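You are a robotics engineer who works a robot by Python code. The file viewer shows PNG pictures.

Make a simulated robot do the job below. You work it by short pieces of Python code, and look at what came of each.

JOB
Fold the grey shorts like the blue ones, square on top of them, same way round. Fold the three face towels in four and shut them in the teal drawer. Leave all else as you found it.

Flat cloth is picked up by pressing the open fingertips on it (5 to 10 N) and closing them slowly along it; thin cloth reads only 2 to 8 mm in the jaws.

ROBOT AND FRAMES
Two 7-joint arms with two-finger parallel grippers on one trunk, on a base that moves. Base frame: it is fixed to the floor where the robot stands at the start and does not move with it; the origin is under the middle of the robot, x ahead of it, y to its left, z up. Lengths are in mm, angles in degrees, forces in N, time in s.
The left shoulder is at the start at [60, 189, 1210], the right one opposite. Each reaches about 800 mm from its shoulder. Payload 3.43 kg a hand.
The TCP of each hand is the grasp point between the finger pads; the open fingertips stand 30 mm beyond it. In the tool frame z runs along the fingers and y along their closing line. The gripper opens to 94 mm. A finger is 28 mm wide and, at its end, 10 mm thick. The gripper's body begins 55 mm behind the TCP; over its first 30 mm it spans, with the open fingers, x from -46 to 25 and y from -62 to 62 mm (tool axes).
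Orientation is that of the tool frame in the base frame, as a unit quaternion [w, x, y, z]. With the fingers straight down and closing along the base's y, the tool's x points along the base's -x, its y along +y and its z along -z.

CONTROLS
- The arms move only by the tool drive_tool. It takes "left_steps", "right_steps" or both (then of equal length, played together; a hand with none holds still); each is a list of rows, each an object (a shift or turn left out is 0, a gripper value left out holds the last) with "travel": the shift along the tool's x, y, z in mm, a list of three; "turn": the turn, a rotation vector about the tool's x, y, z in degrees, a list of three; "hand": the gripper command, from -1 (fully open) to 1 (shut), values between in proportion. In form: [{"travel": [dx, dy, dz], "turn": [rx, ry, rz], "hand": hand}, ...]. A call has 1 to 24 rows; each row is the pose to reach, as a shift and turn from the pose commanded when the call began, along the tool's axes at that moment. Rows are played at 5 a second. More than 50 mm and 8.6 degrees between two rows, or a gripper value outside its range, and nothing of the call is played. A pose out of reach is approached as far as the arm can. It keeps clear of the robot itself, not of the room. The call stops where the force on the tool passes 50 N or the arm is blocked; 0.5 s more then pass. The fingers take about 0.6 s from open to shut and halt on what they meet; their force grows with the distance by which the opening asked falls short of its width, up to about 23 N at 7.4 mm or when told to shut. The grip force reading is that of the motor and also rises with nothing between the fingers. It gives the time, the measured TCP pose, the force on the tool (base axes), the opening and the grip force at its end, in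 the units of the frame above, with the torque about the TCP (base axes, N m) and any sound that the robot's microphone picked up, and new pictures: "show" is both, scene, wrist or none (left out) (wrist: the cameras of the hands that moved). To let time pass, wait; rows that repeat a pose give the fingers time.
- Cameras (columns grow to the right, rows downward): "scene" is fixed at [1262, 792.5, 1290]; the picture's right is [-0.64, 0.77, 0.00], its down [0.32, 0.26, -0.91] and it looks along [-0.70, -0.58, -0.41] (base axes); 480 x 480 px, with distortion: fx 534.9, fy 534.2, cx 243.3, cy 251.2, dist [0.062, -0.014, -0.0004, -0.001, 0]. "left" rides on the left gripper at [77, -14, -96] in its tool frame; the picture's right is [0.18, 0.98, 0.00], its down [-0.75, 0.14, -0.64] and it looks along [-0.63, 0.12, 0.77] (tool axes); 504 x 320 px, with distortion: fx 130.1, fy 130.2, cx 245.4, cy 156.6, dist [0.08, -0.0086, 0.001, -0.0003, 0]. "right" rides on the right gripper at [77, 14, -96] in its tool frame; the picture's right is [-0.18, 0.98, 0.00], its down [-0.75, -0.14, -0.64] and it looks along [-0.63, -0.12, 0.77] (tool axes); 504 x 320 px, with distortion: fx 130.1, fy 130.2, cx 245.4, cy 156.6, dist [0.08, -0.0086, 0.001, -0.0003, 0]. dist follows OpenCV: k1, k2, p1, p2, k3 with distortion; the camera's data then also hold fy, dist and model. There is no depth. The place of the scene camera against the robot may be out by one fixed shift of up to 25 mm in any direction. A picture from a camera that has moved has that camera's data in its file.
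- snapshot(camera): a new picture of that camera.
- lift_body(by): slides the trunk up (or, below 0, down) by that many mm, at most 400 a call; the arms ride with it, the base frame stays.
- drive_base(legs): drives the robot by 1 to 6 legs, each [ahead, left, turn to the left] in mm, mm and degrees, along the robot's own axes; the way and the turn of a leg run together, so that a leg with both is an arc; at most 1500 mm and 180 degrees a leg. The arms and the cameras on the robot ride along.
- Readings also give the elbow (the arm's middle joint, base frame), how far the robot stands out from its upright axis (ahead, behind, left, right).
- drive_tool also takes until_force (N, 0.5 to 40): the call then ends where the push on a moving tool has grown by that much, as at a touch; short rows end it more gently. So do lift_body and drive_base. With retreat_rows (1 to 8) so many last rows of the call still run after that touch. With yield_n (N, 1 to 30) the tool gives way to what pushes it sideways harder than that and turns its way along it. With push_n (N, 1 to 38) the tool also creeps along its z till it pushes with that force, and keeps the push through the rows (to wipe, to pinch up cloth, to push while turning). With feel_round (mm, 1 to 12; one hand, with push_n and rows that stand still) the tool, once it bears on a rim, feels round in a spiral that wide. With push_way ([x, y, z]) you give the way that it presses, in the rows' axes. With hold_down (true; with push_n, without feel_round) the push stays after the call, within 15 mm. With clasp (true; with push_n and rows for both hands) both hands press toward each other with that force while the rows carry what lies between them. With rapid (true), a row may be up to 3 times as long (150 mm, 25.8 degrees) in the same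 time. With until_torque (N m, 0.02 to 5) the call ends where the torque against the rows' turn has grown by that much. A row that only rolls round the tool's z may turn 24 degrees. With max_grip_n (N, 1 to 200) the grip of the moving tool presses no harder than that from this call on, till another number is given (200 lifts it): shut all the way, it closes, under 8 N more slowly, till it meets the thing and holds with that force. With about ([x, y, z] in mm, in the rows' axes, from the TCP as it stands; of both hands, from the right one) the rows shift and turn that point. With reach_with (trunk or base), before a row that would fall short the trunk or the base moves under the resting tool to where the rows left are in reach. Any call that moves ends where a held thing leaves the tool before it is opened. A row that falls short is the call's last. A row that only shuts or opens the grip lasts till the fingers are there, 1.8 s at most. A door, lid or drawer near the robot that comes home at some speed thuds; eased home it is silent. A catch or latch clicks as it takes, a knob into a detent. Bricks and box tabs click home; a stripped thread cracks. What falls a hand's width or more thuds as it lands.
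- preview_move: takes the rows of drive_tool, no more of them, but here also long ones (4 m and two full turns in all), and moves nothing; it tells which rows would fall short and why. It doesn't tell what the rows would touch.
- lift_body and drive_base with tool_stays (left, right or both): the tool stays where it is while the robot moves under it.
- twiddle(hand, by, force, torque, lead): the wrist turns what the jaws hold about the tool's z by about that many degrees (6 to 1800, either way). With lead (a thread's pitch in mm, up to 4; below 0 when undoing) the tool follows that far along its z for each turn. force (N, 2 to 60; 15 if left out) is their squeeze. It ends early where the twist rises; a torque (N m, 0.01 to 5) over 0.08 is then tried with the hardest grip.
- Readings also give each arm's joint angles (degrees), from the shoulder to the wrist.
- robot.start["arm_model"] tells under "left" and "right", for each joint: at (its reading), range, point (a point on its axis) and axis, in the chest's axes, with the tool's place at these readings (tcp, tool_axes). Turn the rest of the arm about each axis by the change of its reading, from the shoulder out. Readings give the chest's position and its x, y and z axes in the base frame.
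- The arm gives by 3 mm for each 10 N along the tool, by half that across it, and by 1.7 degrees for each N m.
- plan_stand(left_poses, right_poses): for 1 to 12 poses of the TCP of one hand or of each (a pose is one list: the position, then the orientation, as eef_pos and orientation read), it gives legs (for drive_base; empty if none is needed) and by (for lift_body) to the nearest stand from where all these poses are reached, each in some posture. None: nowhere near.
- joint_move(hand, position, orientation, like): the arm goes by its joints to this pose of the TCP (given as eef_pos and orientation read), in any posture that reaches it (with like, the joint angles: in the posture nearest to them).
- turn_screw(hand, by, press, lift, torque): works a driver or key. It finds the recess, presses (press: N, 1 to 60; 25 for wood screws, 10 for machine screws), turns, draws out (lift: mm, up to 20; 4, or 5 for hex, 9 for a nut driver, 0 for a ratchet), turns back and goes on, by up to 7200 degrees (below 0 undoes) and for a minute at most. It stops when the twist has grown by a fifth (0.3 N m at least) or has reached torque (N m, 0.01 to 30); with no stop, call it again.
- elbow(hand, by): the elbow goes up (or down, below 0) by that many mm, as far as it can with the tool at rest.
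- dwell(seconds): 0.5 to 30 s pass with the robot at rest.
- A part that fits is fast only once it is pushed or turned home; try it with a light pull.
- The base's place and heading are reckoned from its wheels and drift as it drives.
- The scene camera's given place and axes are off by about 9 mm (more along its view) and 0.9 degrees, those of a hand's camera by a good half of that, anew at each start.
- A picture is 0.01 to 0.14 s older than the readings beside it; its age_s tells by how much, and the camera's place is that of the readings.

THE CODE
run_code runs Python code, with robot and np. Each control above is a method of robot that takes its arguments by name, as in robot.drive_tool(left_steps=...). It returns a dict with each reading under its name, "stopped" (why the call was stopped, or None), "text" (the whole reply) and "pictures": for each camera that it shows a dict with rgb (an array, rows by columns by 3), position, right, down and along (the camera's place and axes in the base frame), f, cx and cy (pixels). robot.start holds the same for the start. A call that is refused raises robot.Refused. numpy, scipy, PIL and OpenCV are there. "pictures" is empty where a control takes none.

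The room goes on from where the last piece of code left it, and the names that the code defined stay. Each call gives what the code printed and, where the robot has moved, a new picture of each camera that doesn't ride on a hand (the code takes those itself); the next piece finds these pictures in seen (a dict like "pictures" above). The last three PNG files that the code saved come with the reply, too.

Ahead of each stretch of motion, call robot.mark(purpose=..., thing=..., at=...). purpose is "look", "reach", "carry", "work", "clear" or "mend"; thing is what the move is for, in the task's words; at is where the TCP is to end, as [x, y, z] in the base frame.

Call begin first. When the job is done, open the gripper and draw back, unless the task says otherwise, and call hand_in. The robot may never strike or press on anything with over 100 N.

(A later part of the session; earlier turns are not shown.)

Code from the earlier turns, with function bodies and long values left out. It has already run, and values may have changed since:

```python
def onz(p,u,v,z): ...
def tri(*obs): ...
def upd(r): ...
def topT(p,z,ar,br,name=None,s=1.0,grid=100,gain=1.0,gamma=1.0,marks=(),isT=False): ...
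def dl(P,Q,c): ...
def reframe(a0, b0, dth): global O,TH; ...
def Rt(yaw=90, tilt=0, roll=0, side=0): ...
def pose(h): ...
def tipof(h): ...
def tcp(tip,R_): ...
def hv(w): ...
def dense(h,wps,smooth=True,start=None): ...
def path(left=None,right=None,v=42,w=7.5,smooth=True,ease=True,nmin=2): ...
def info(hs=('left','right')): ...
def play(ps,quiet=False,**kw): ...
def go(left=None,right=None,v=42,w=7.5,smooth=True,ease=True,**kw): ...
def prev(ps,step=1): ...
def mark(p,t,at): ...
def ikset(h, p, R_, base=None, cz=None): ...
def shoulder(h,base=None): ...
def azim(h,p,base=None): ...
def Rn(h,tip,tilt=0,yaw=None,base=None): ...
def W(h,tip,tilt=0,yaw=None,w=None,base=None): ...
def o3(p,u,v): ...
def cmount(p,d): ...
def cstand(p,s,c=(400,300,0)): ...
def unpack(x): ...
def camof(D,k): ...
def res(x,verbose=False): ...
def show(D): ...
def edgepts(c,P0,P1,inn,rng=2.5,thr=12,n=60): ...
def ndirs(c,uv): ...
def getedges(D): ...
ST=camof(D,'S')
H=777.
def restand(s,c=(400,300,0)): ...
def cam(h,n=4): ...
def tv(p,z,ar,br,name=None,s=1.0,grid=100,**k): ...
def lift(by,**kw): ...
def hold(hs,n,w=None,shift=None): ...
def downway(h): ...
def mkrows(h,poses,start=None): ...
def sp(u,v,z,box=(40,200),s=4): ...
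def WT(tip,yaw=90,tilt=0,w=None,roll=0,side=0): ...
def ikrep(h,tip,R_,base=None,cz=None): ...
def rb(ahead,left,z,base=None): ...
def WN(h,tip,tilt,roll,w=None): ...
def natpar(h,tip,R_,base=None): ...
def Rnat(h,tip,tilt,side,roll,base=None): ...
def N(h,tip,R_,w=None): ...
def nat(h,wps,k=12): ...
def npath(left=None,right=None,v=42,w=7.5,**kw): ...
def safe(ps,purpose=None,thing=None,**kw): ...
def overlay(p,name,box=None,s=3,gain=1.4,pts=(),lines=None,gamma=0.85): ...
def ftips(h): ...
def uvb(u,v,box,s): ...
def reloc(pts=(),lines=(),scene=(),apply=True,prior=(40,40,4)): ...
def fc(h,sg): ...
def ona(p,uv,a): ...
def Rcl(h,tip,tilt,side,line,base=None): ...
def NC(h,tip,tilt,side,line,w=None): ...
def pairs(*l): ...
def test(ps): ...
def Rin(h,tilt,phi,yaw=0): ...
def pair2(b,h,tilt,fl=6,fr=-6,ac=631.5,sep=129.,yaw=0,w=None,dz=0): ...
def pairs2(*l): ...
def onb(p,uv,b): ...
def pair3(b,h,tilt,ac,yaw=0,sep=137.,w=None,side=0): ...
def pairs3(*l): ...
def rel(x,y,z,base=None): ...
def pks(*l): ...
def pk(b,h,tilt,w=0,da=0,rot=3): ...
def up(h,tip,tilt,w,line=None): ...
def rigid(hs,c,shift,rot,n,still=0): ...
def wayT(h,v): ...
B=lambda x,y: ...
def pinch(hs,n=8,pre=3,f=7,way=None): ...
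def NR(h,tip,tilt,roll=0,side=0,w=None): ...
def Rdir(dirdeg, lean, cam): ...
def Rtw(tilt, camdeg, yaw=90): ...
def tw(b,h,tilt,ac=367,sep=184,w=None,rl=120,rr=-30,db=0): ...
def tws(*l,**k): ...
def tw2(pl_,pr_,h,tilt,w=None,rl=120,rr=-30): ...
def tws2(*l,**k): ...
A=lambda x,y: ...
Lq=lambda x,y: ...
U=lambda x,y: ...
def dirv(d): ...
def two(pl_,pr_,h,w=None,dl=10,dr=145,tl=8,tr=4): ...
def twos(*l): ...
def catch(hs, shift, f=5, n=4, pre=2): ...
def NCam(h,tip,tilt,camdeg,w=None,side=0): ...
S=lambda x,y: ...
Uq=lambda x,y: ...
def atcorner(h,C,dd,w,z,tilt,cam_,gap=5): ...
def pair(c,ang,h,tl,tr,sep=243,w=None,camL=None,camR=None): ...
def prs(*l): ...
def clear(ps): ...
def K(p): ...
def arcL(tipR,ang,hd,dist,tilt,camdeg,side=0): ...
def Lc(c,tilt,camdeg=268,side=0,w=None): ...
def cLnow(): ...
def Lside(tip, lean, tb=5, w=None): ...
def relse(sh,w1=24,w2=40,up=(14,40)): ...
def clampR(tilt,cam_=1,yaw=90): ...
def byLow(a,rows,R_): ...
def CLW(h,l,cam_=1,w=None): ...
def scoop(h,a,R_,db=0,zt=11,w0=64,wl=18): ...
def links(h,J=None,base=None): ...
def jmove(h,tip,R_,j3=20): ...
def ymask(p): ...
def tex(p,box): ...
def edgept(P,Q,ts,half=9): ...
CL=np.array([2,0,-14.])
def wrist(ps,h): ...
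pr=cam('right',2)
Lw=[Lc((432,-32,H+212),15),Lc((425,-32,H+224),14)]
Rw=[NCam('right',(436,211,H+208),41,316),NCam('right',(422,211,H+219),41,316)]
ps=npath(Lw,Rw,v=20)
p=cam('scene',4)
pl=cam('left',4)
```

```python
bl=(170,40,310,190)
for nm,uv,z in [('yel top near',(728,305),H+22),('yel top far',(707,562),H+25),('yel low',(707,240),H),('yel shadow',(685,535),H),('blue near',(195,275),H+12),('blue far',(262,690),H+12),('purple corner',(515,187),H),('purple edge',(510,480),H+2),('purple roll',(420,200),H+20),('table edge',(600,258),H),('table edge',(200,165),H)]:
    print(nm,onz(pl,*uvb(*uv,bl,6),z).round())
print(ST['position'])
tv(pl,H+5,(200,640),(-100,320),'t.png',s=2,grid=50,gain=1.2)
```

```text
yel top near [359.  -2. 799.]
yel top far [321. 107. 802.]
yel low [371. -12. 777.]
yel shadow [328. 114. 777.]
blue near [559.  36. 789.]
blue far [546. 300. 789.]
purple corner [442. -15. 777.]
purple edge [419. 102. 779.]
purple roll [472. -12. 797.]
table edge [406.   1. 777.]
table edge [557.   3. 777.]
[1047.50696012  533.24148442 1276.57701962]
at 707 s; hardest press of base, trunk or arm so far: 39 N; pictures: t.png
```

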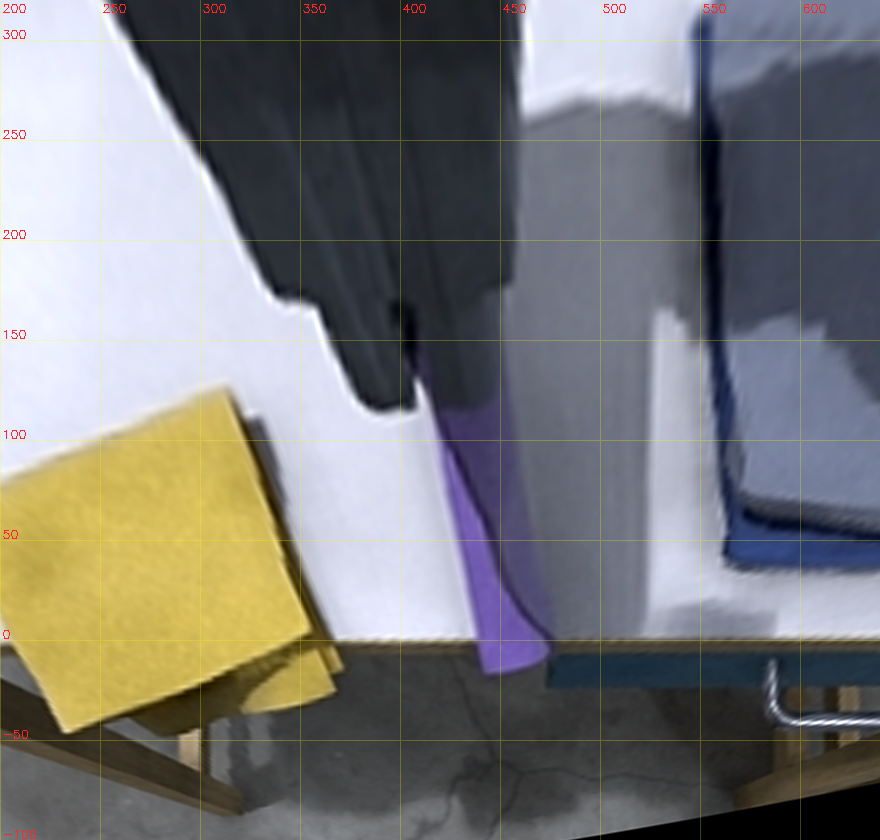

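```python
Lw=[Lc((398,-33,H+231),14),Lc((378,-33,H+231),14),Lc((420,-33,H+216),13),Lc((478,-33,H+182),11)]
Rw=[NCam('right',(421,209,H+220),41,316),NCam('right',(421,206,H+220),41,316),NCam('right',(440,210,H+210),41,316),NCam('right',(482,211,H+178),41,316)]
ps=npath(Lw,Rw,v=26)
print(len(ps['left']),test(ps),clear(ps)); print(wrist(ps,'left')[:,0].min())
print([round(float(np.linalg.norm((l[0]+l[1].apply([0,0,30])+l[1].apply(CL))-(r_[0]+r_[1].apply([0,0,30]))))) for l,r_ in zip(ps['left'],ps['right'])])
print([ (l[0]+l[1].apply([0,0,30])+l[1].apply(CL)).round().tolist() for l in ps['left']])
r=safe(ps,'work','purple face towel')
p=cam('scene',4); pl=cam('left',4)
overlay(p,'s.png',box=(0,180,260,440),s=4,gain=1.3)
overlay(pl,'l.png',box=(170,40,350,190),s=5,gain=1.5,lines=[])
tv(pl,H+3,(300,620),(-80,300),'t.png',s=2.5,grid=50,gain=1.3)
```

```text
8 every row is in reach 149.7195570847814
276.0
[243, 243, 243, 244, 244, 244, 244, 244]
[[413.0, -33.0, 1005.0], [391.0, -33.0, 1008.0], [387.0, -33.0, 1005.0], [408.0, -33.0, 998.0], [429.0, -33.0, 989.0], [449.0, -33.0, 978.0], [468.0, -33.0, 966.0], [478.0, -33.0, 959.0]]
rows 8 t 709.4 stopped None ["left joints allow a turn about the tool's z of: [210.0, -130.0]", "right joints allow a turn about the tool's z of: [200.0, -130.0]", 'hardest press of base, trunk or arm so far: 39 N', 'stops so far: 1'] chest z 1307.9
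left tip [480.3 -29.8 945.5] z [ 0.12  0.15 -0.98] F [-0.2  0.3  0. ] w 2.6 g 23.2 J [-36, 37, 37, 107, -1, -11, 36]
right tip [482.8 210.  954.9] z [-0.21  0.62 -0.76] F [-1.6 -1.5  0.3] w 3.7 g 22.9 J [-20, 48, 40, 75, 0, -24, -35]
at 710 s; hardest press of base, trunk or arm so far: 39 N; pictures: scene, s.png, l.png, t.png
```

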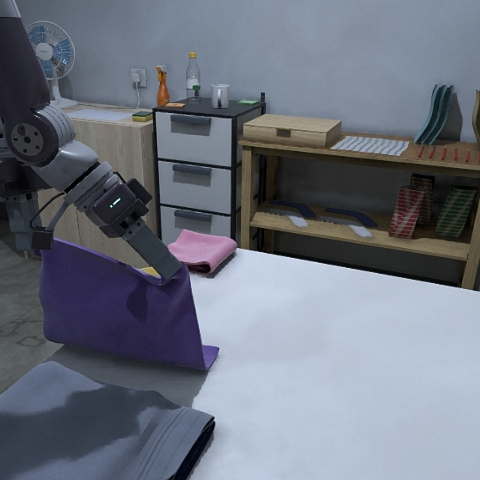

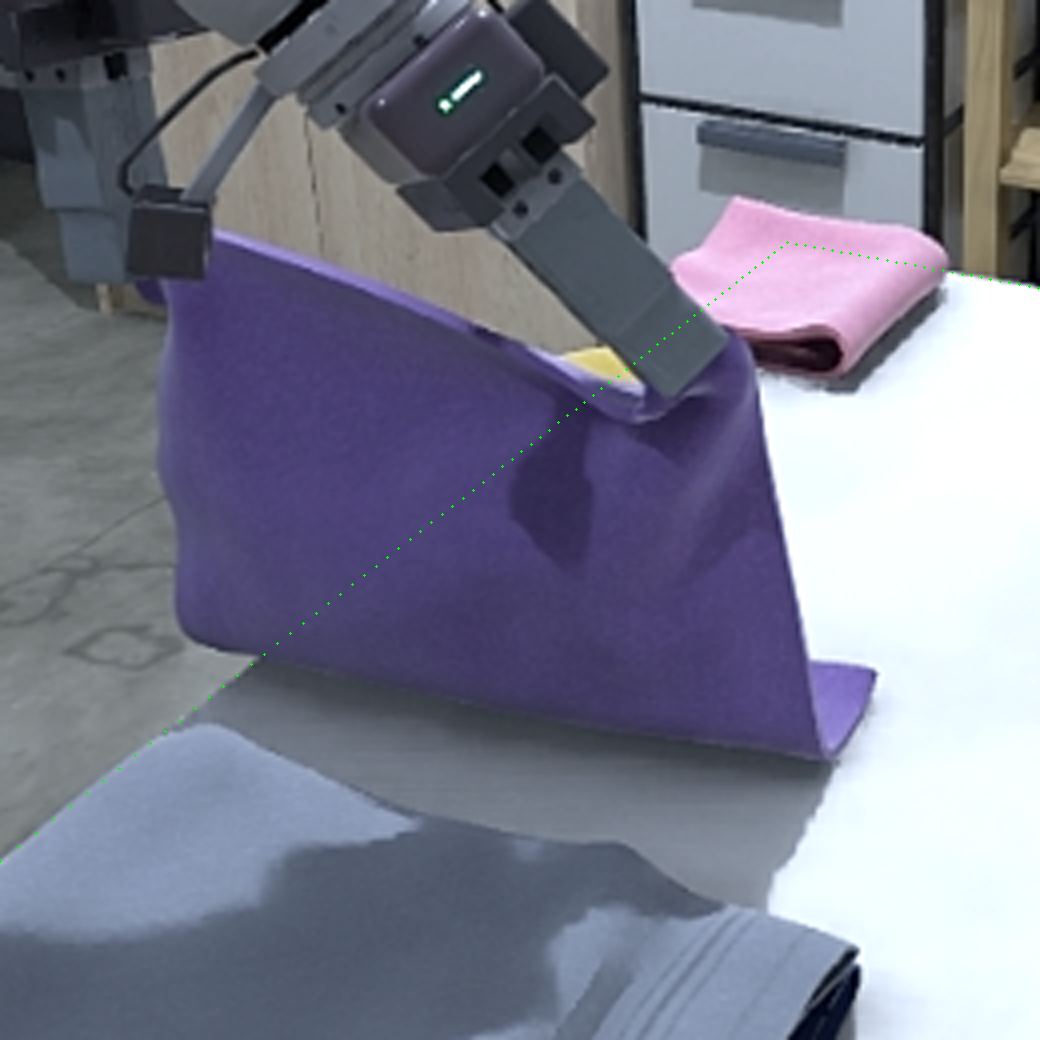

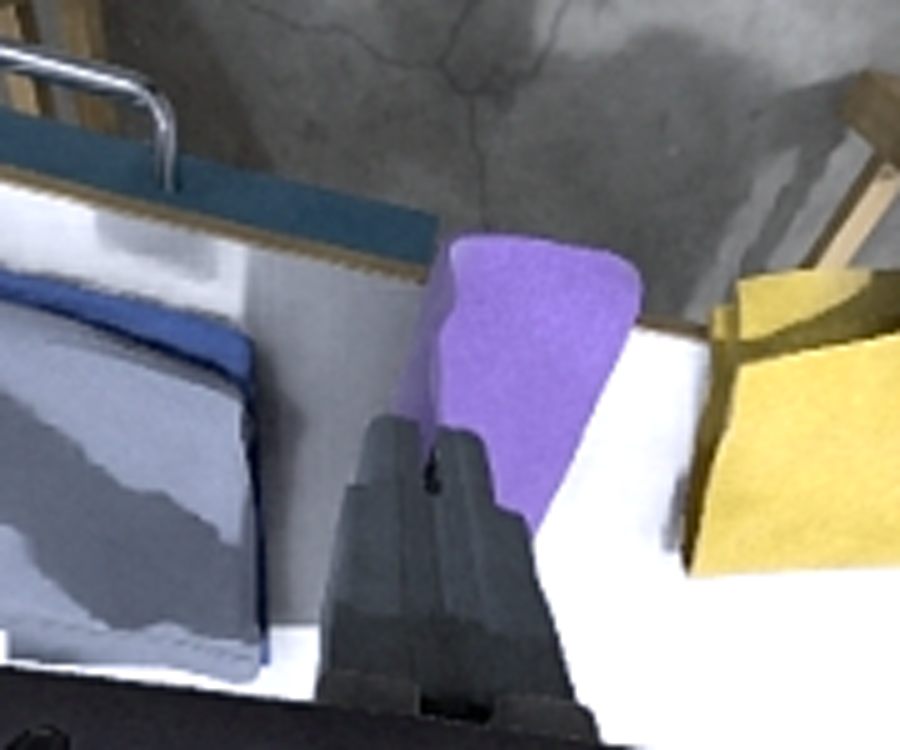

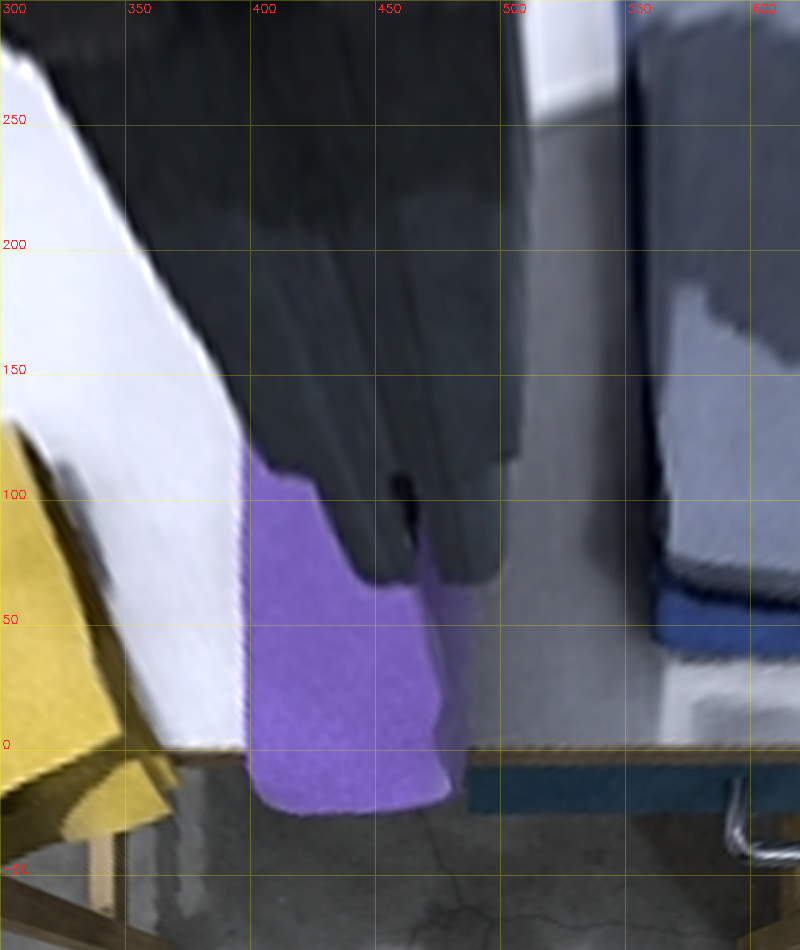

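```python
bs=(0,180,260,440)
print('far corner',onz(p,*uvb(878,672,bs,4),H+3).round(), onz(p,*uvb(812,661,bs,4),H+3).round(),onz(p,*uvb(835,755,bs,4),H+5).round())
Lw=[Lc((520,-34,H+148),10),Lc((545,-35,H+120),9)]
Rw=[NCam('right',(519,212,H+145),42,316),NCam('right',(541,212,H+116),42,316)]
ps=npath(Lw,Rw,v=28)
print(len(ps['left']),test(ps),clear(ps)); print(wrist(ps,'left'))
r=safe(ps,'work','purple face towel')
p=cam('scene',4); pl=cam('left',4); pr=cam('right',4)
overlay(p,'s.png',box=(0,200,260,460),s=4,gain=1.3,pts=ftips('right')+ftips('left'))
overlay(pl,'l.png',box=(170,40,370,200),s=5,gain=1.5,lines=[])
overlay(pr,'r.png',s=2,gain=1.3,lines=[])
```

```text
far corner [387. 235. 780.] [391. 207. 780.] [446. 244. 782.]
5 every row is in reach 132.92902653179874
[[ 294.    6. -139.]
 [ 296.  -11. -152.]
 [ 299.  -28. -167.]
 [ 301.  -43. -183.]
 [ 302.  -52. -192.]]
rows 5 t 711.1 stopped None ["left joints allow a turn about the tool's z of: [180.0, -120.0]", "right joints allow a turn about the tool's z of: [210.0, -130.0]", 'hardest press of base, trunk or arm so far: 39 N', 'stops so far: 1'] chest z 1308.2
left tip [547.5 -31.2 883.2] z [ 0.11  0.11 -0.99] F [-0.1  1.4  0.7] w 2.6 g 22.8 J [-44, 52, 33, 90, 0, -5, 44]
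right tip [541.  212.4 892.8] z [-0.14  0.66 -0.74] F [-1.7 -2.2  0.7] w 3.7 g 22.7 J [-14, 59, 42, 68, 0, -31, -42]
at 711 s; hardest press of base, trunk or arm so far: 39 N; pictures: scene, s.png, l.png, r.png
```

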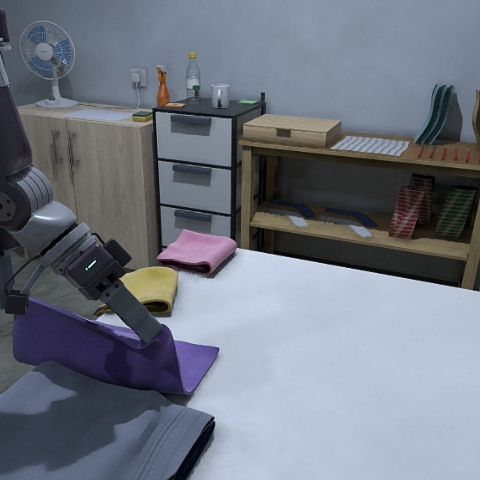

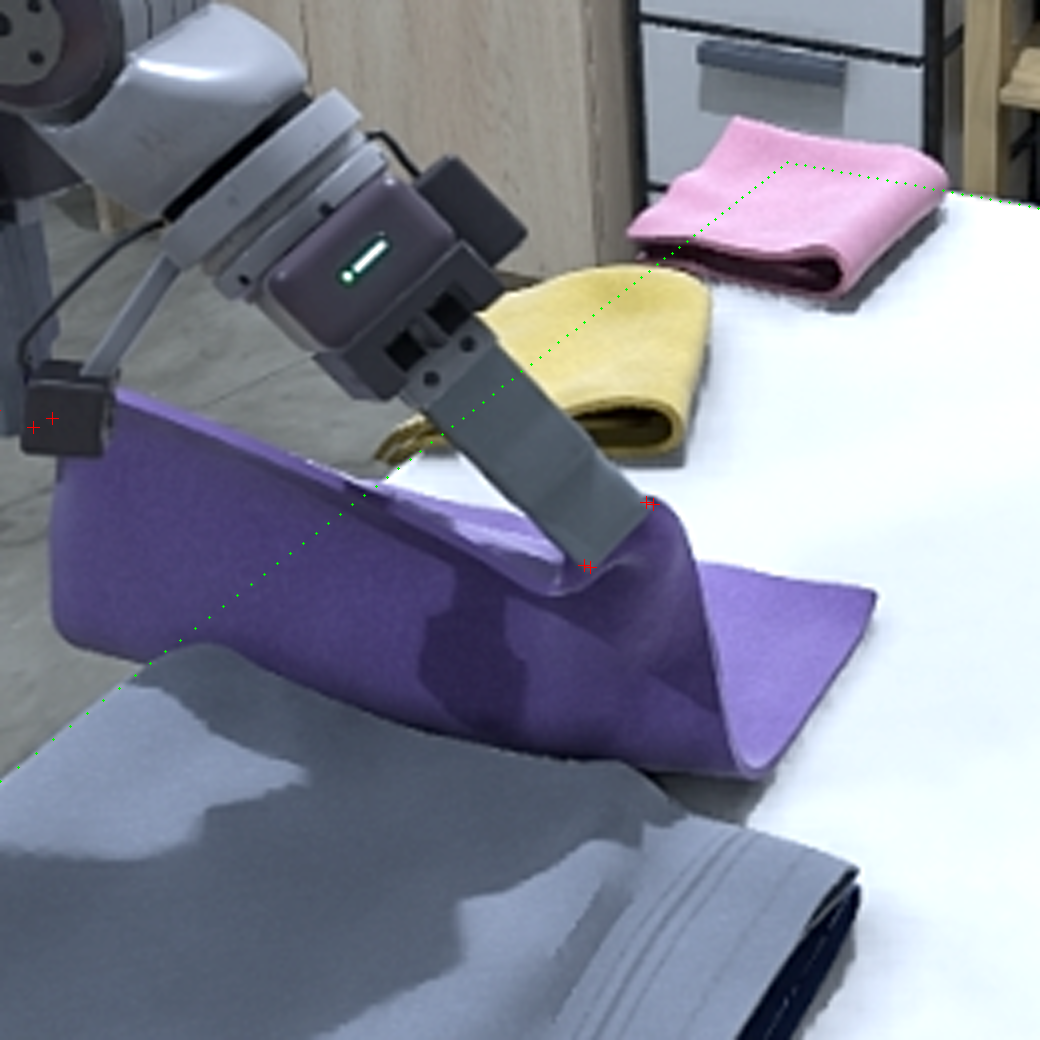

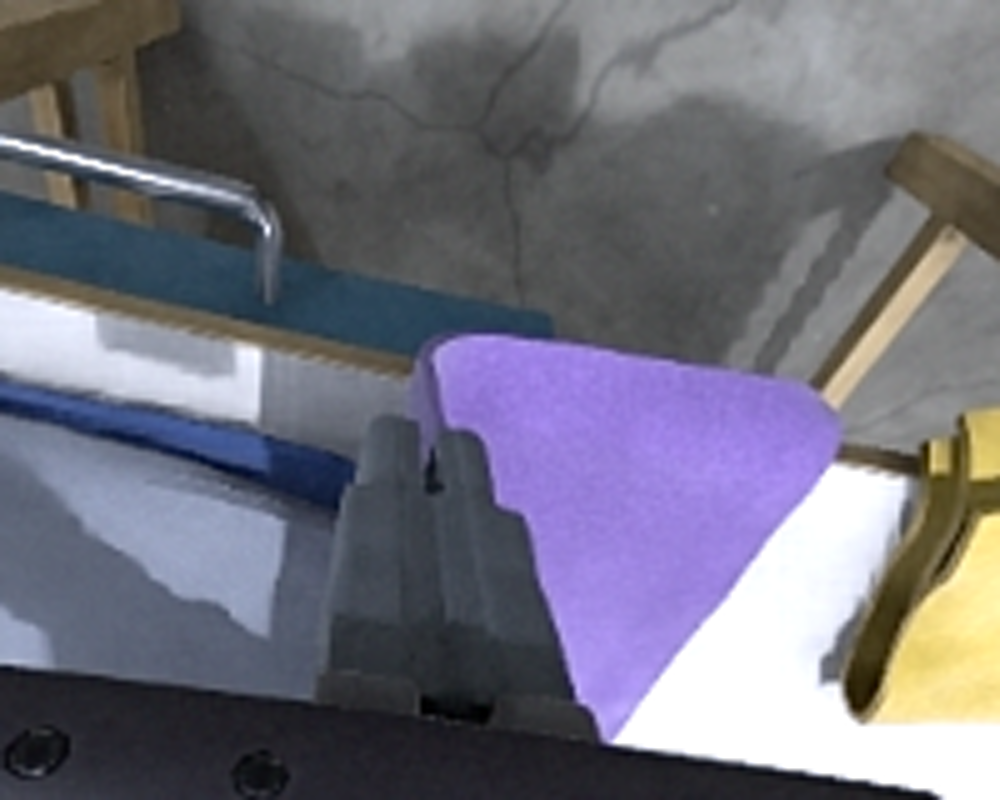

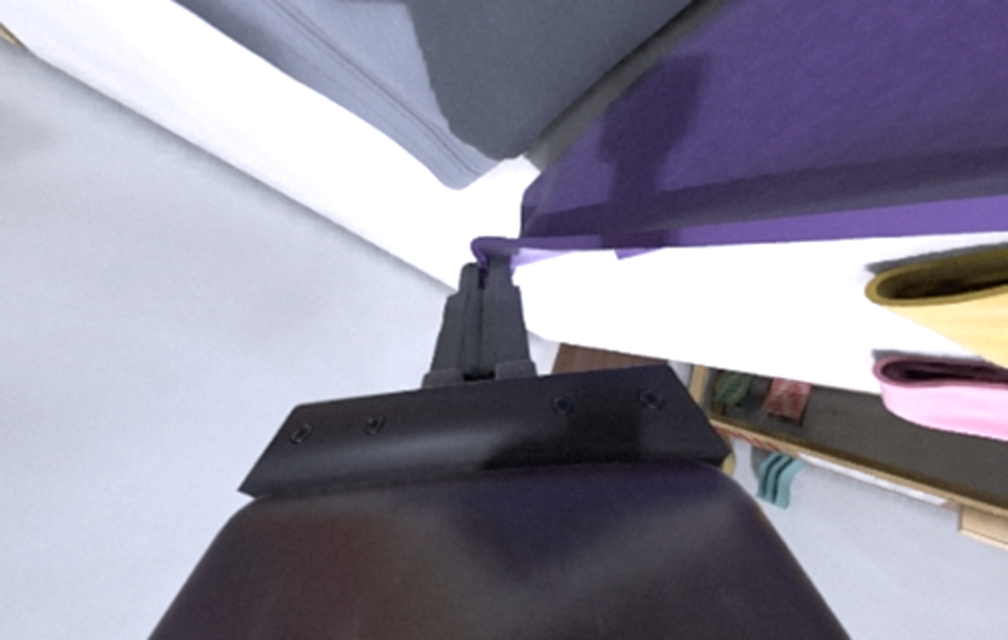

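```python
tv(pl,H+3,(340,600),(-70,290),'t.png',s=2.7,grid=50,gain=1.3)
tv(p,H+3,(340,600),(100,300),'t2.png',s=3.5,grid=50,gain=1.3)
bs=(0,200,260,460)
for uv in [(878,594),(700,562),(830,682),(770,770),(745,768)]: print(uv,onz(p,*uvb(*uv,bs,4),H+3).round())
print(tri((p,)+uvb(878,594,bs,4),(pr,309,128.5)))
for uv in [(650,497),(685,530),(720,680),(560,592),(115,385),(52,500),(55,620)]: print(uv,ona(p,uvb(*uv,bs,4),540))
```

```text
(878, 594) [389. 236. 780.]
(700, 562) [397. 159. 780.]
(830, 682) [448. 243. 780.]
(770, 770) [502. 245. 780.]
(745, 768) [505. 237. 780.]
(array([396.7, 239.6, 788. ]), [1.6, 1.6])
(650, 497) [540. 224. 909.]
(685, 530) [540. 236. 900.]
(720, 680) [540. 247. 845.]
(560, 592) [540. 188. 863.]
(115, 385) [540.  11. 902.]
(52, 500) [540. -28. 846.]
(55, 620) [540. -37. 790.]
at 711 s; hardest press of base, trunk or arm so far: 39 N; pictures: t.png, t2.png
```

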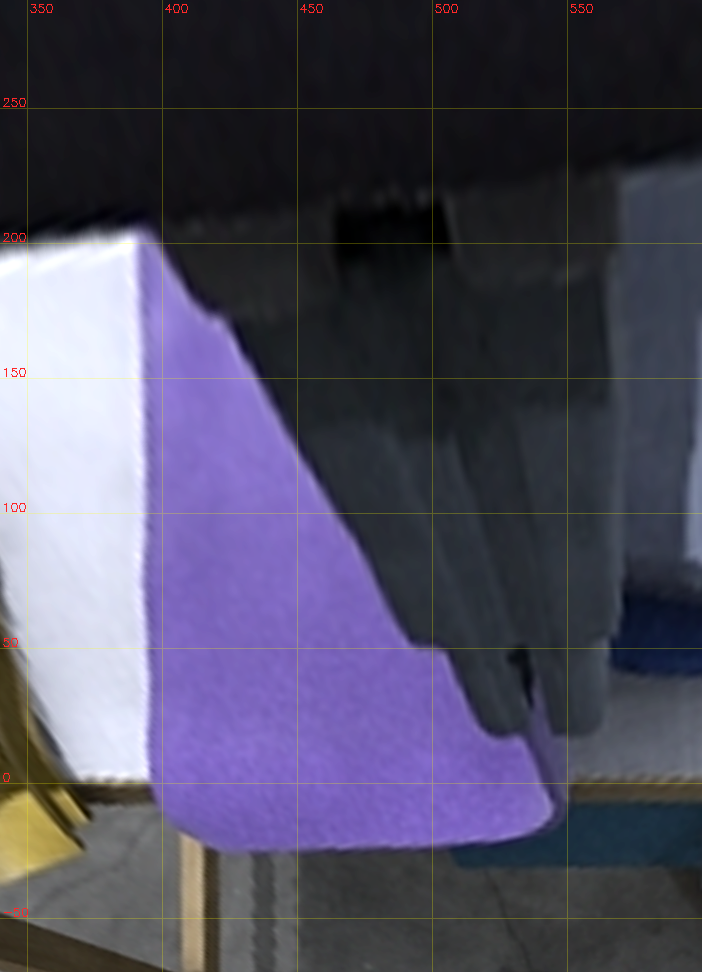

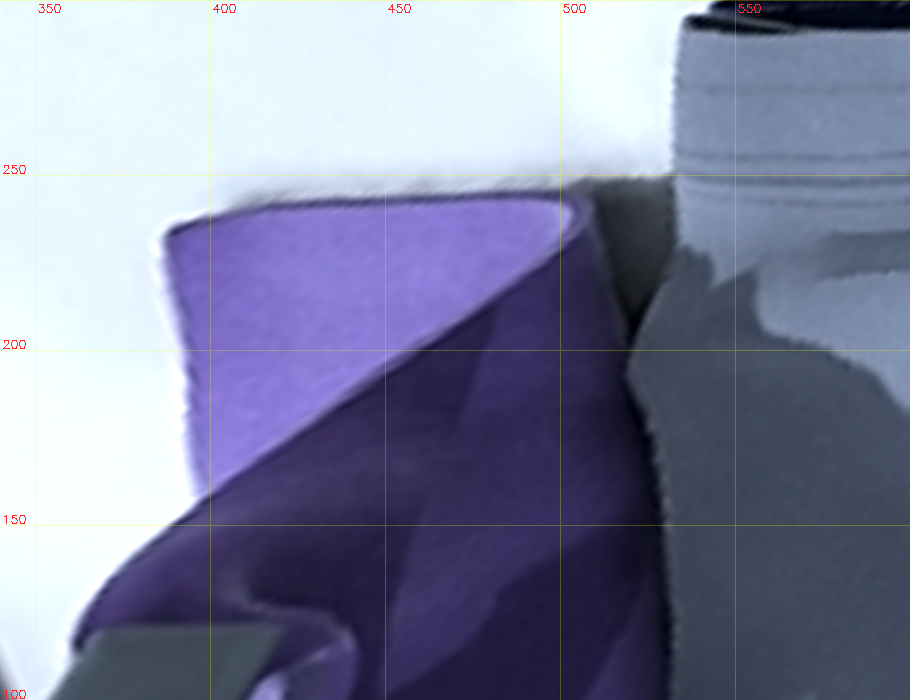

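```python
Lw=[Lc((497,-35,H+113),8,269),Lc((452,-35,H+82),6,270),Lc((427,-35,H+36),4,270)]
Rw=[NCam('right',(491,212,H+108),39,316),NCam('right',(441,212,H+76),35,316),NCam('right',(410,212,H+28),30,316)]
ps=npath(Lw,Rw,v=28)
print(len(ps['left']),test(ps),clear(ps)); print(wrist(ps,'left')[:,0].min())
r=safe(ps,'work','purple face towel')
p=cam('scene',4); pl=cam('left',4); pr=cam('right',4)
overlay(p,'s.png',box=(20,240,260,420),s=4,gain=1.3,pts=ftips('right')+ftips('left'))
overlay(pl,'l.png',box=(130,40,370,200),s=4,gain=1.5,lines=[])
overlay(pr,'r.png',box=(130,0,430,200),s=3,gain=1.3,lines=[])
```

```text
7 every row is in reach 137.41288828067565
301.0
rows 7 t 714.0 stopped None ["left joints allow a turn about the tool's z of: [200.0, -140.0]", "right joints allow a turn about the tool's z of: [10.0, -310.0]", 'hardest press of base, trunk or arm so far: 39 N', 'stops so far: 1'] chest z 1300.6
left tip [427.2 -32.  799.7] z [ 0.03  0.06 -1.  ] F [-0.1  0.3  0.5] w 2.6 g 23.3 J [-29, 60, 45, 82, 0, -10, 30]
right tip [410.2 212.4 805.4] z [-0.21  0.45 -0.87] F [-0.8 -0.8  0.1] w 3.7 g 22.7 J [-26, 85, 23, 45, -1, -3, -23]
at 714 s; hardest press of base, trunk or arm so far: 39 N; pictures: scene, s.png, l.png, r.png
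```

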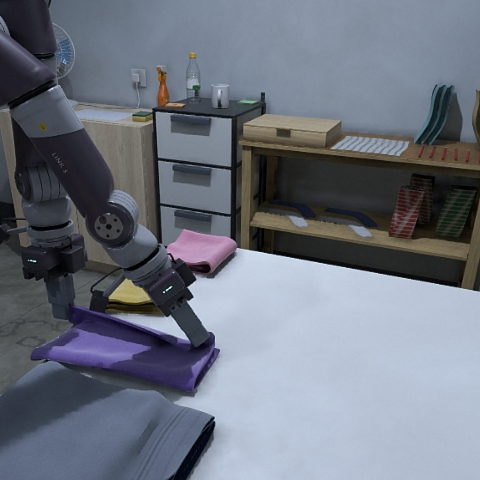

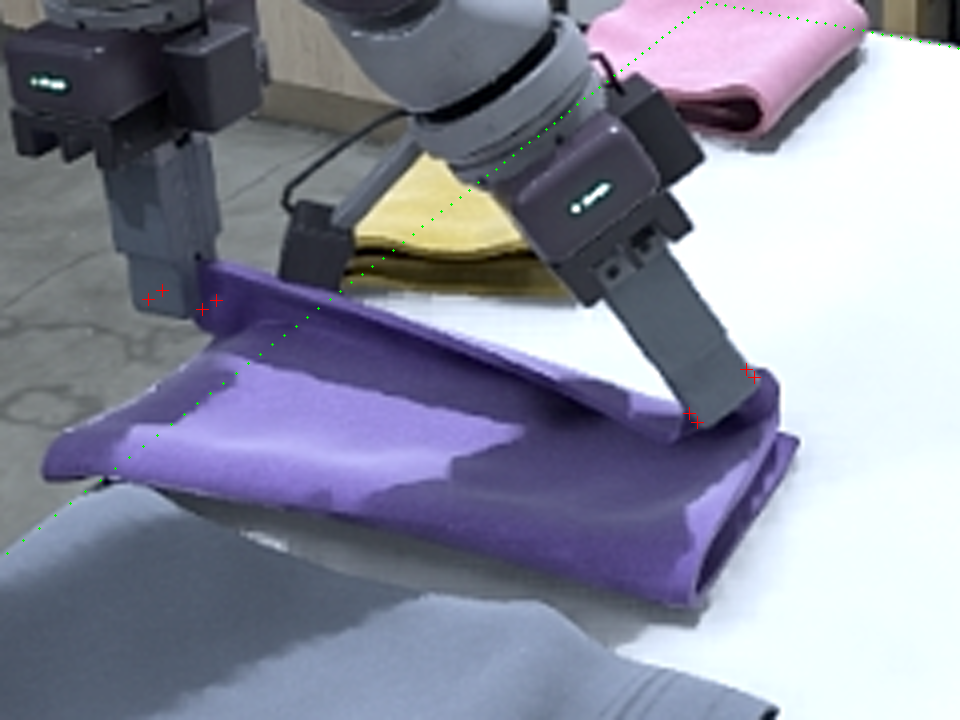

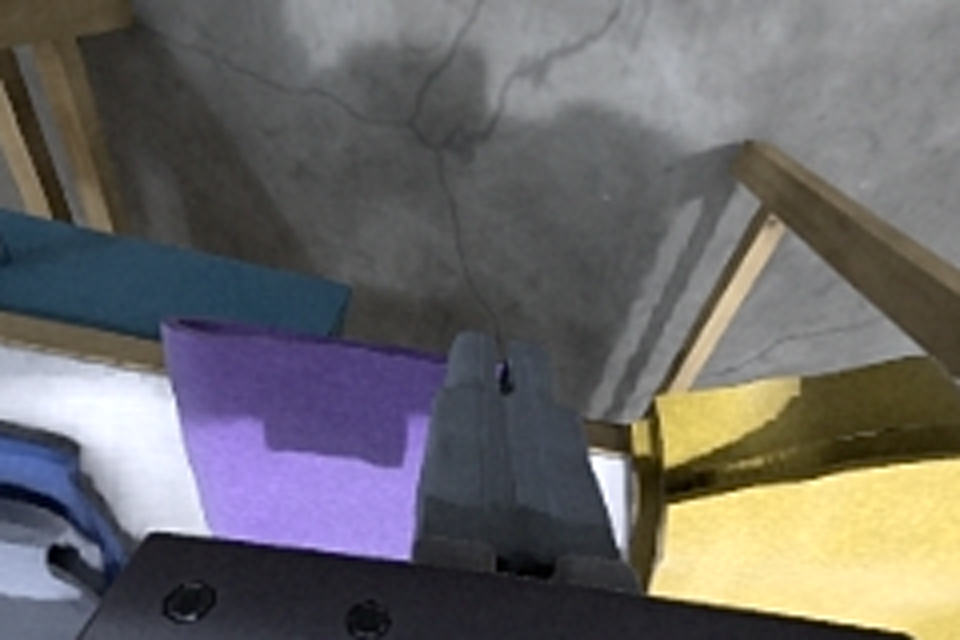

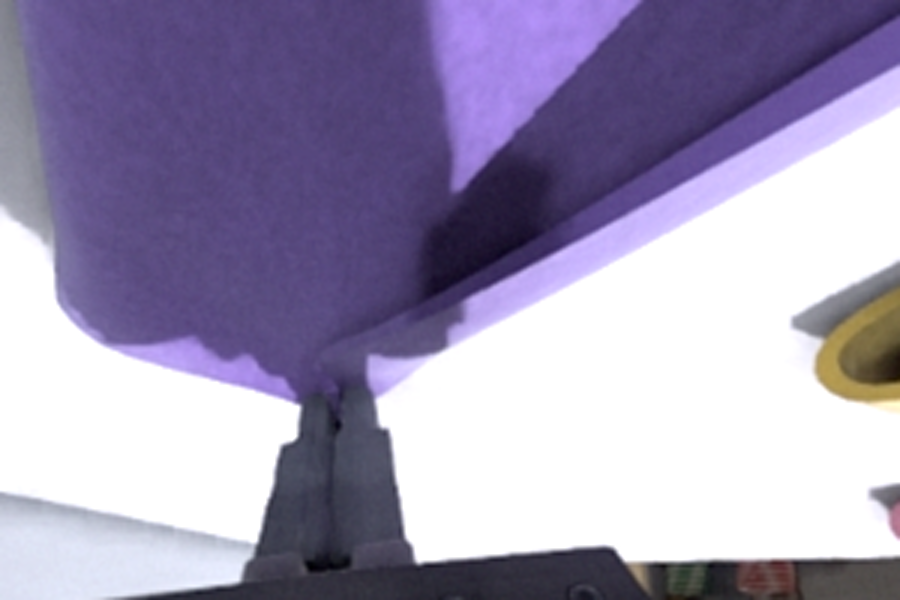

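```python
bs=(20,240,260,420); bl=(130,40,370,200); br=(130,0,430,200)
print('near fold',tri((p,)+uvb(44,468,bs,4),(pl,)+uvb(162,325,bl,4)))
print('far fold',tri((p,)+uvb(697,590,bs,4),(pr,)+uvb(56,290,br,3)))
for uv in [(162,330),(180,420),(205,525)]: print(uv,onz(pl,*uvb(*uv,bl,4),H+12).round())
for uv in [(20,10),(45,180),(56,290)]: print(uv,onz(pr,*uvb(*uv,br,3),H+14).round())
for uv in [(800,440),(700,605),(400,530),(150,482)]: print(uv,onz(p,*uvb(*uv,bs,4),H+3).round())
for uv in [(900,72),(600,245),(400,380)]: print('light edge',uv,onz(pr,*uvb(*uv,br,3),H+3).round(),onz(pr,*uvb(*uv,br,3),H+15).round())
overlay(p,'s.png',box=(150,310,240,400),s=10,gain=1.5,lines=[])
overlay(p,'s2.png',box=(20,290,120,380),s=10,gain=1.5,lines=[])
```

```text
near fold (array([523.9, -18.9, 781.5]), [1.2, 1.2])
far fold (array([501.5, 246.5, 787.2]), [1.4, 1.4])
(162, 330) [519. -21. 789.]
(180, 420) [520.  12. 789.]
(205, 525) [520.  67. 789.]
(20, 10) [506. 168. 791.]
(45, 180) [504. 199. 791.]
(56, 290) [501. 239. 791.]
(800, 440) [392. 238. 780.]
(700, 605) [499. 247. 780.]
(400, 530) [504. 125. 780.]
(150, 482) [515.  21. 780.]
light edge (900, 72) [389.  90. 780.] [400.  91. 792.]
light edge (600, 245) [392. 131. 780.] [403. 127. 792.]
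light edge (400, 380) [387. 208. 780.] [398. 194. 792.]
at 714 s; hardest press of base, trunk or arm so far: 39 N; pictures: s.png, s2.png
```

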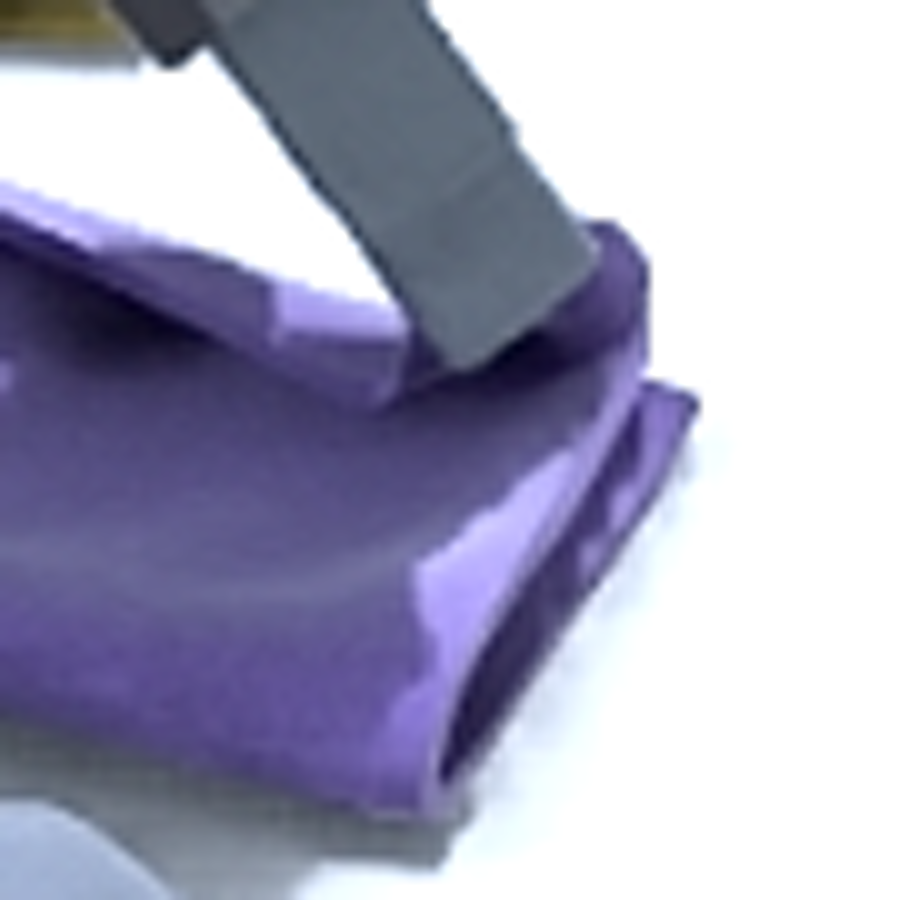

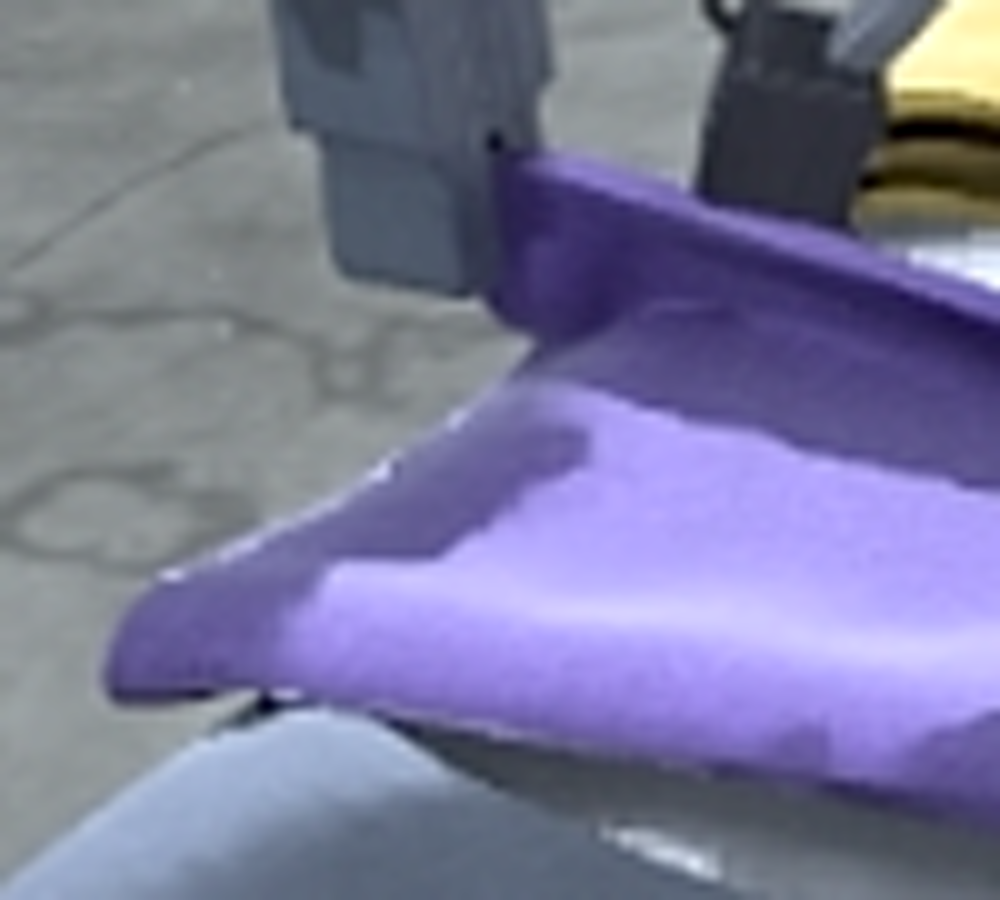

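```python
Lw=[Lc((436,-35,H+62),5,270),Lc((440,-35,H+62),5,270),Lc((427,-35,H+35),4,270)]
Rw=[NCam('right',(432,213,H+66),35,306),NCam('right',(458,214,H+66),36,296),NCam('right',(436,215,H+28),34,288)]
ps=npath(Lw,Rw,v=24)
print(len(ps['left']),test(ps),clear(ps)); print(wrist(ps,'left')[:,0].min())
r=safe(ps,'mend','purple face towel')
p=cam('scene',4); pl=cam('left',4); pr=cam('right',4)
overlay(p,'s.png',box=(20,240,260,420),s=4,gain=1.3,pts=ftips('right')+ftips('left'))
overlay(pl,'l.png',box=(130,40,370,200),s=4,gain=1.5,lines=[])
overlay(pr,'r.png',box=(130,0,430,200),s=3,gain=1.3,lines=[])
```

```text
7 every row is in reach 153.14149058896322
308.0
rows 7 t 715.9 stopped None ["left joints allow a turn about the tool's z of: [200.0, -140.0]", "right joints allow a turn about the tool's z of: [160.0, -340.0]", 'hardest press of base, trunk or arm so far: 39 N', 'stops so far: 1'] chest z 1300.6
left tip [427.2 -31.7 798.7] z [ 0.03  0.05 -1.  ] F [-0.   0.9  0.4] w 2.6 g 22.9 J [-28, 60, 45, 81, 0, -9, 30]
right tip [434.8 215.  805.4] z [-0.21  0.52 -0.83] F [-1.4 -1.2  0.3] w 3.7 g 22.5 J [-24, 82, 27, 48, 1, -12, 5]
at 716 s; hardest press of base, trunk or arm so far: 39 N; pictures: scene, s.png, l.png, r.png
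```

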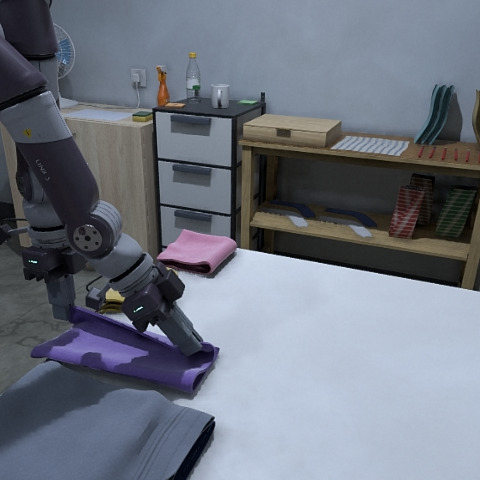

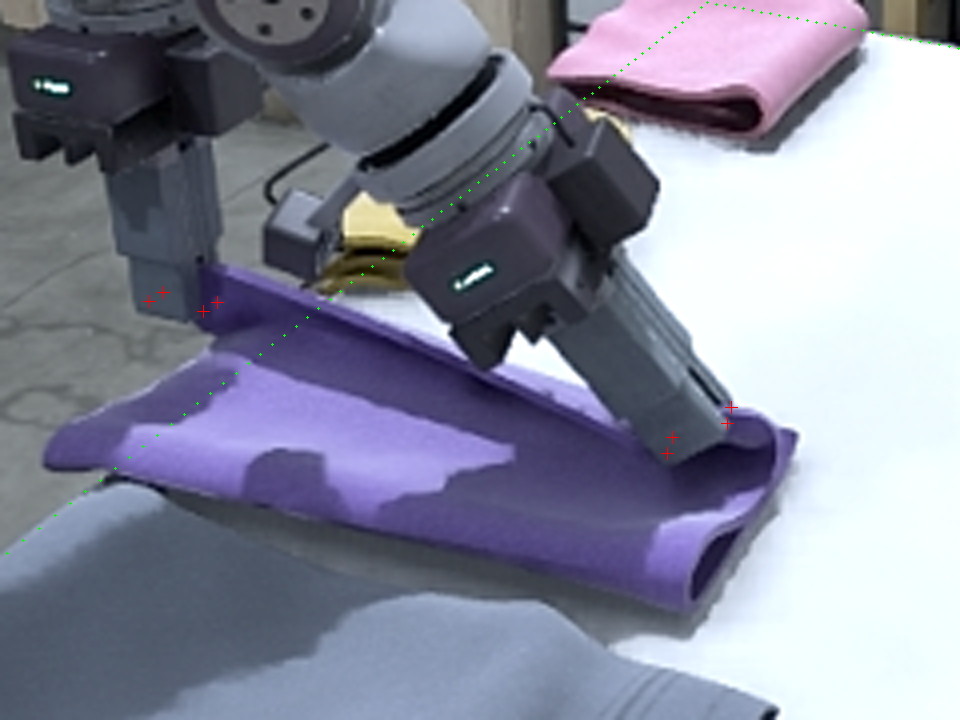

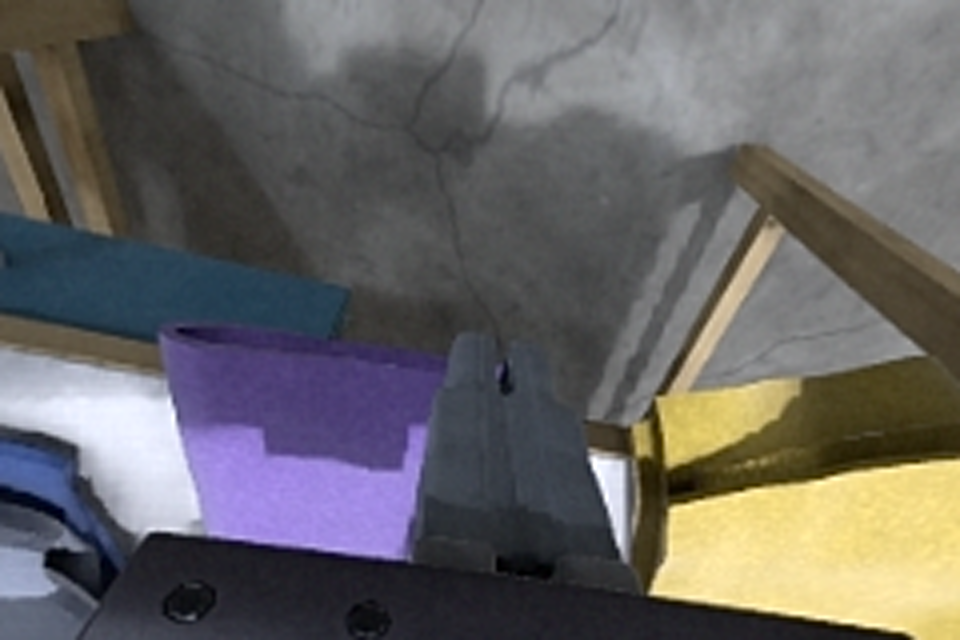

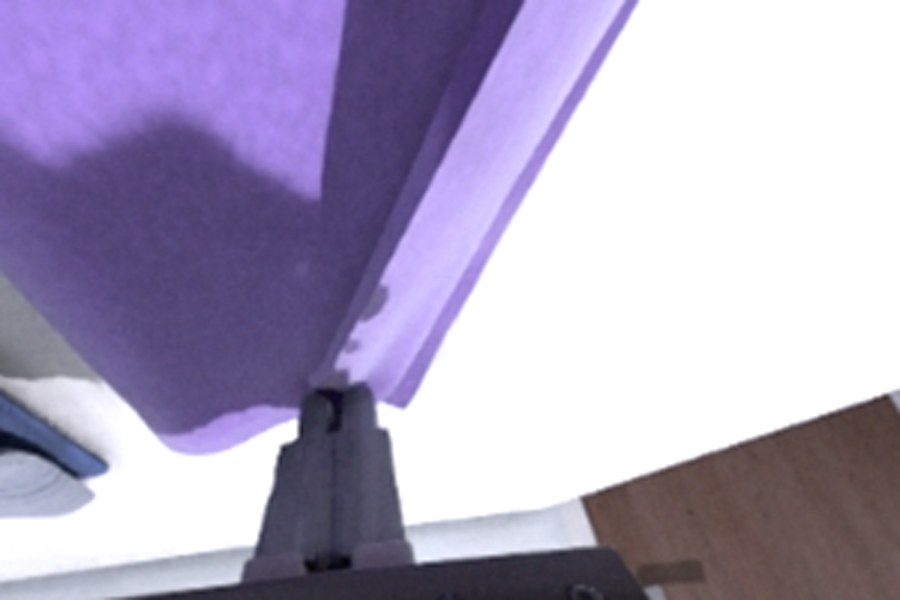

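```python
bs=(20,240,260,420); br=(130,0,430,200)
print('far fold',tri((p,)+uvb(690,598,bs,4),(pr,)+uvb(165,443,br,3)), 'corner',tri((p,)+uvb(798,433,bs,4),(pr,)+uvb(405,406,br,3)))
Lw=[Lc((450,-35,H+72),5,270),Lc((474,-35,H+88),5,270),Lc((452,-35,H+56),4,270),Lc((428,-35,H+35),3,270)]
Rw=[NCam('right',(462,214,H+72),41,286,side=-4),NCam('right',(500,214,H+100),42,282,side=-12),NCam('right',(478,215,H+56),37,278,side=-20),NCam('right',(446,216,H+32),33,275,side=-24)]
ps=npath(Lw,Rw,v=26)
print(len(ps['left']),test(ps),clear(ps)); print(wrist(ps,'left')[:,0].min())
for x in ps['right']:
    t_=x[0]+x[1].apply([0,0,30]); print(t_.round(),x[1].apply([0,0,1]).round(2),x[1].apply([0,1,0]).round(2),ikrep('right',t_,x[1]))
```

```text
far fold (array([507.1, 250.3, 793.2]), [3.1, 3.1]) corner (array([398.4, 240.5, 789.3]), [1.2, 1.2])
9 right hand would fall short: row 7, 8, 9 (row 7: the arm would meet the other arm; short by 19.0 mm and 2.0 degrees; the last pose is in reach with the trunk moved by -300.0 mm; with reach_with the robot looks for a place from whi 111.57279719163199
308.0
[440. 215. 818.] [-0.21  0.56 -0.8 ] [-0.95 -0.3   0.04] j1 -24 j2 74..104 j5 3..5 j6 -23..-12 j7 1..3
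[453. 214. 839.] [-0.19  0.62 -0.76] [-0.96 -0.29  0.  ] j1 -24 j2 66..100 j5 7..13 j6 -30..-17 j7 -8..-2
[471. 214. 857.] [-0.13  0.65 -0.75] [-0.96 -0.26 -0.06] j1 -24 j2 60..98 j5 13..23 j6 -34..-19 j7 -19..-8
[492. 214. 872.] [-0.05  0.68 -0.74] [-0.96 -0.23 -0.15] j1 -24 j2 54..94 j5 21..45 j6 -36..-18 j7 -42..-17
[497. 214. 869.] [ 0.06  0.68 -0.73] [-0.95 -0.18 -0.24] j1 -27 j2 57..96 j5 35..58 j6 -37..-24 j7 -54..-27
[487. 215. 848.] [ 0.11  0.66 -0.74] [-0.95 -0.15 -0.27] j1 -29 j2 66..100 j5 47..67 j6 -34..-26 j7 -59..-36
[475. 215. 829.] [ 0.15  0.64 -0.75] [-0.95 -0.13 -0.3 ] j1 -31 j2 75..105 j5 60..77 j6 -32..-28 j7 -67..-48
[457. 216. 815.] [ 0.18  0.62 -0.76] [-0.95 -0.1  -0.31] j1 -34 j2 82..108 j5 -89..87 j6 -31..29 j7 -73..101
[446. 216. 809.] [ 0.19  0.61 -0.77] [-0.95 -0.08 -0.31] j1 -35 j2 87..111 j5 -88..90 j6 -30..30 j7 -74..103
at 716 s; hardest press of base, trunk or arm so far: 39 N; pictures: scene
```

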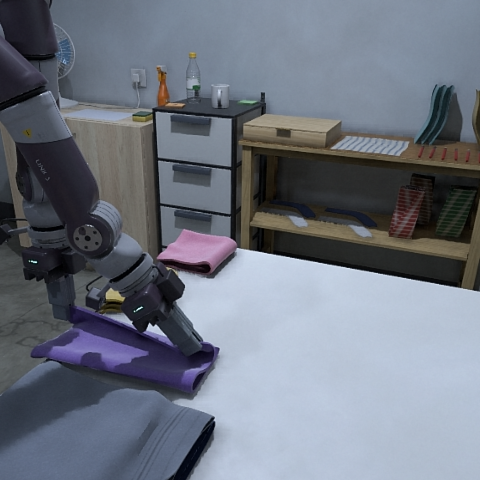

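```python
for sd,tl in [(-12,30),(-9,32),(-6,32)]:
    Rw=[NCam('right',(462,214,H+72),40,289,side=sd*0.2),NCam('right',(500,214,H+100),40,290,side=sd*0.6),NCam('right',(480,215,H+56),36,290,side=sd*0.9),NCam('right',(450,216,H+33),tl,290,side=sd)]
    ps=npath(Lw,Rw,v=26)
    print(sd,tl,len(ps['left']),test(ps),clear(ps))
    x=ps['right'][-1]; t_=x[0]+x[1].apply([0,0,30]); print(t_.round(),x[1].apply([0,0,1]).round(2),x[1].apply([0,1,0]).round(2),ikrep('right',t_,x[1]))
```

```text
-12 30 8 every row is in reach 125.05460237712497
[450. 216. 810.] [ 0.02  0.53 -0.85] [-0.92 -0.33 -0.23] j1 -29 j2 78..105 j5 -79..89 j6 -17..15 j7 -88..78
-9 32 8 right hand would fall short: row 8 (row 8: the arm would meet the other arm; short by 13.0 mm and 1.0 degrees; another posture of the arm reaches the last pose; with reach_with the robot looks for a place from which the rows are i 130.28306633227027
[450. 216. 810.] [-0.04  0.54 -0.84] [-0.93 -0.34 -0.17] j1 -27 j2 76..105 j5 42..81 j6 -18..-12 j7 -81..-40
-6 32 8 every row is in reach 136.07036042492712
[450. 216. 810.] [-0.09  0.53 -0.84] [-0.93 -0.34 -0.11] j1 -26 j2 76..105 j5 29..60 j6 -16..-9 j7 -59..-27
at 716 s; hardest press of base, trunk or arm so far: 39 N; pictures: scene
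```

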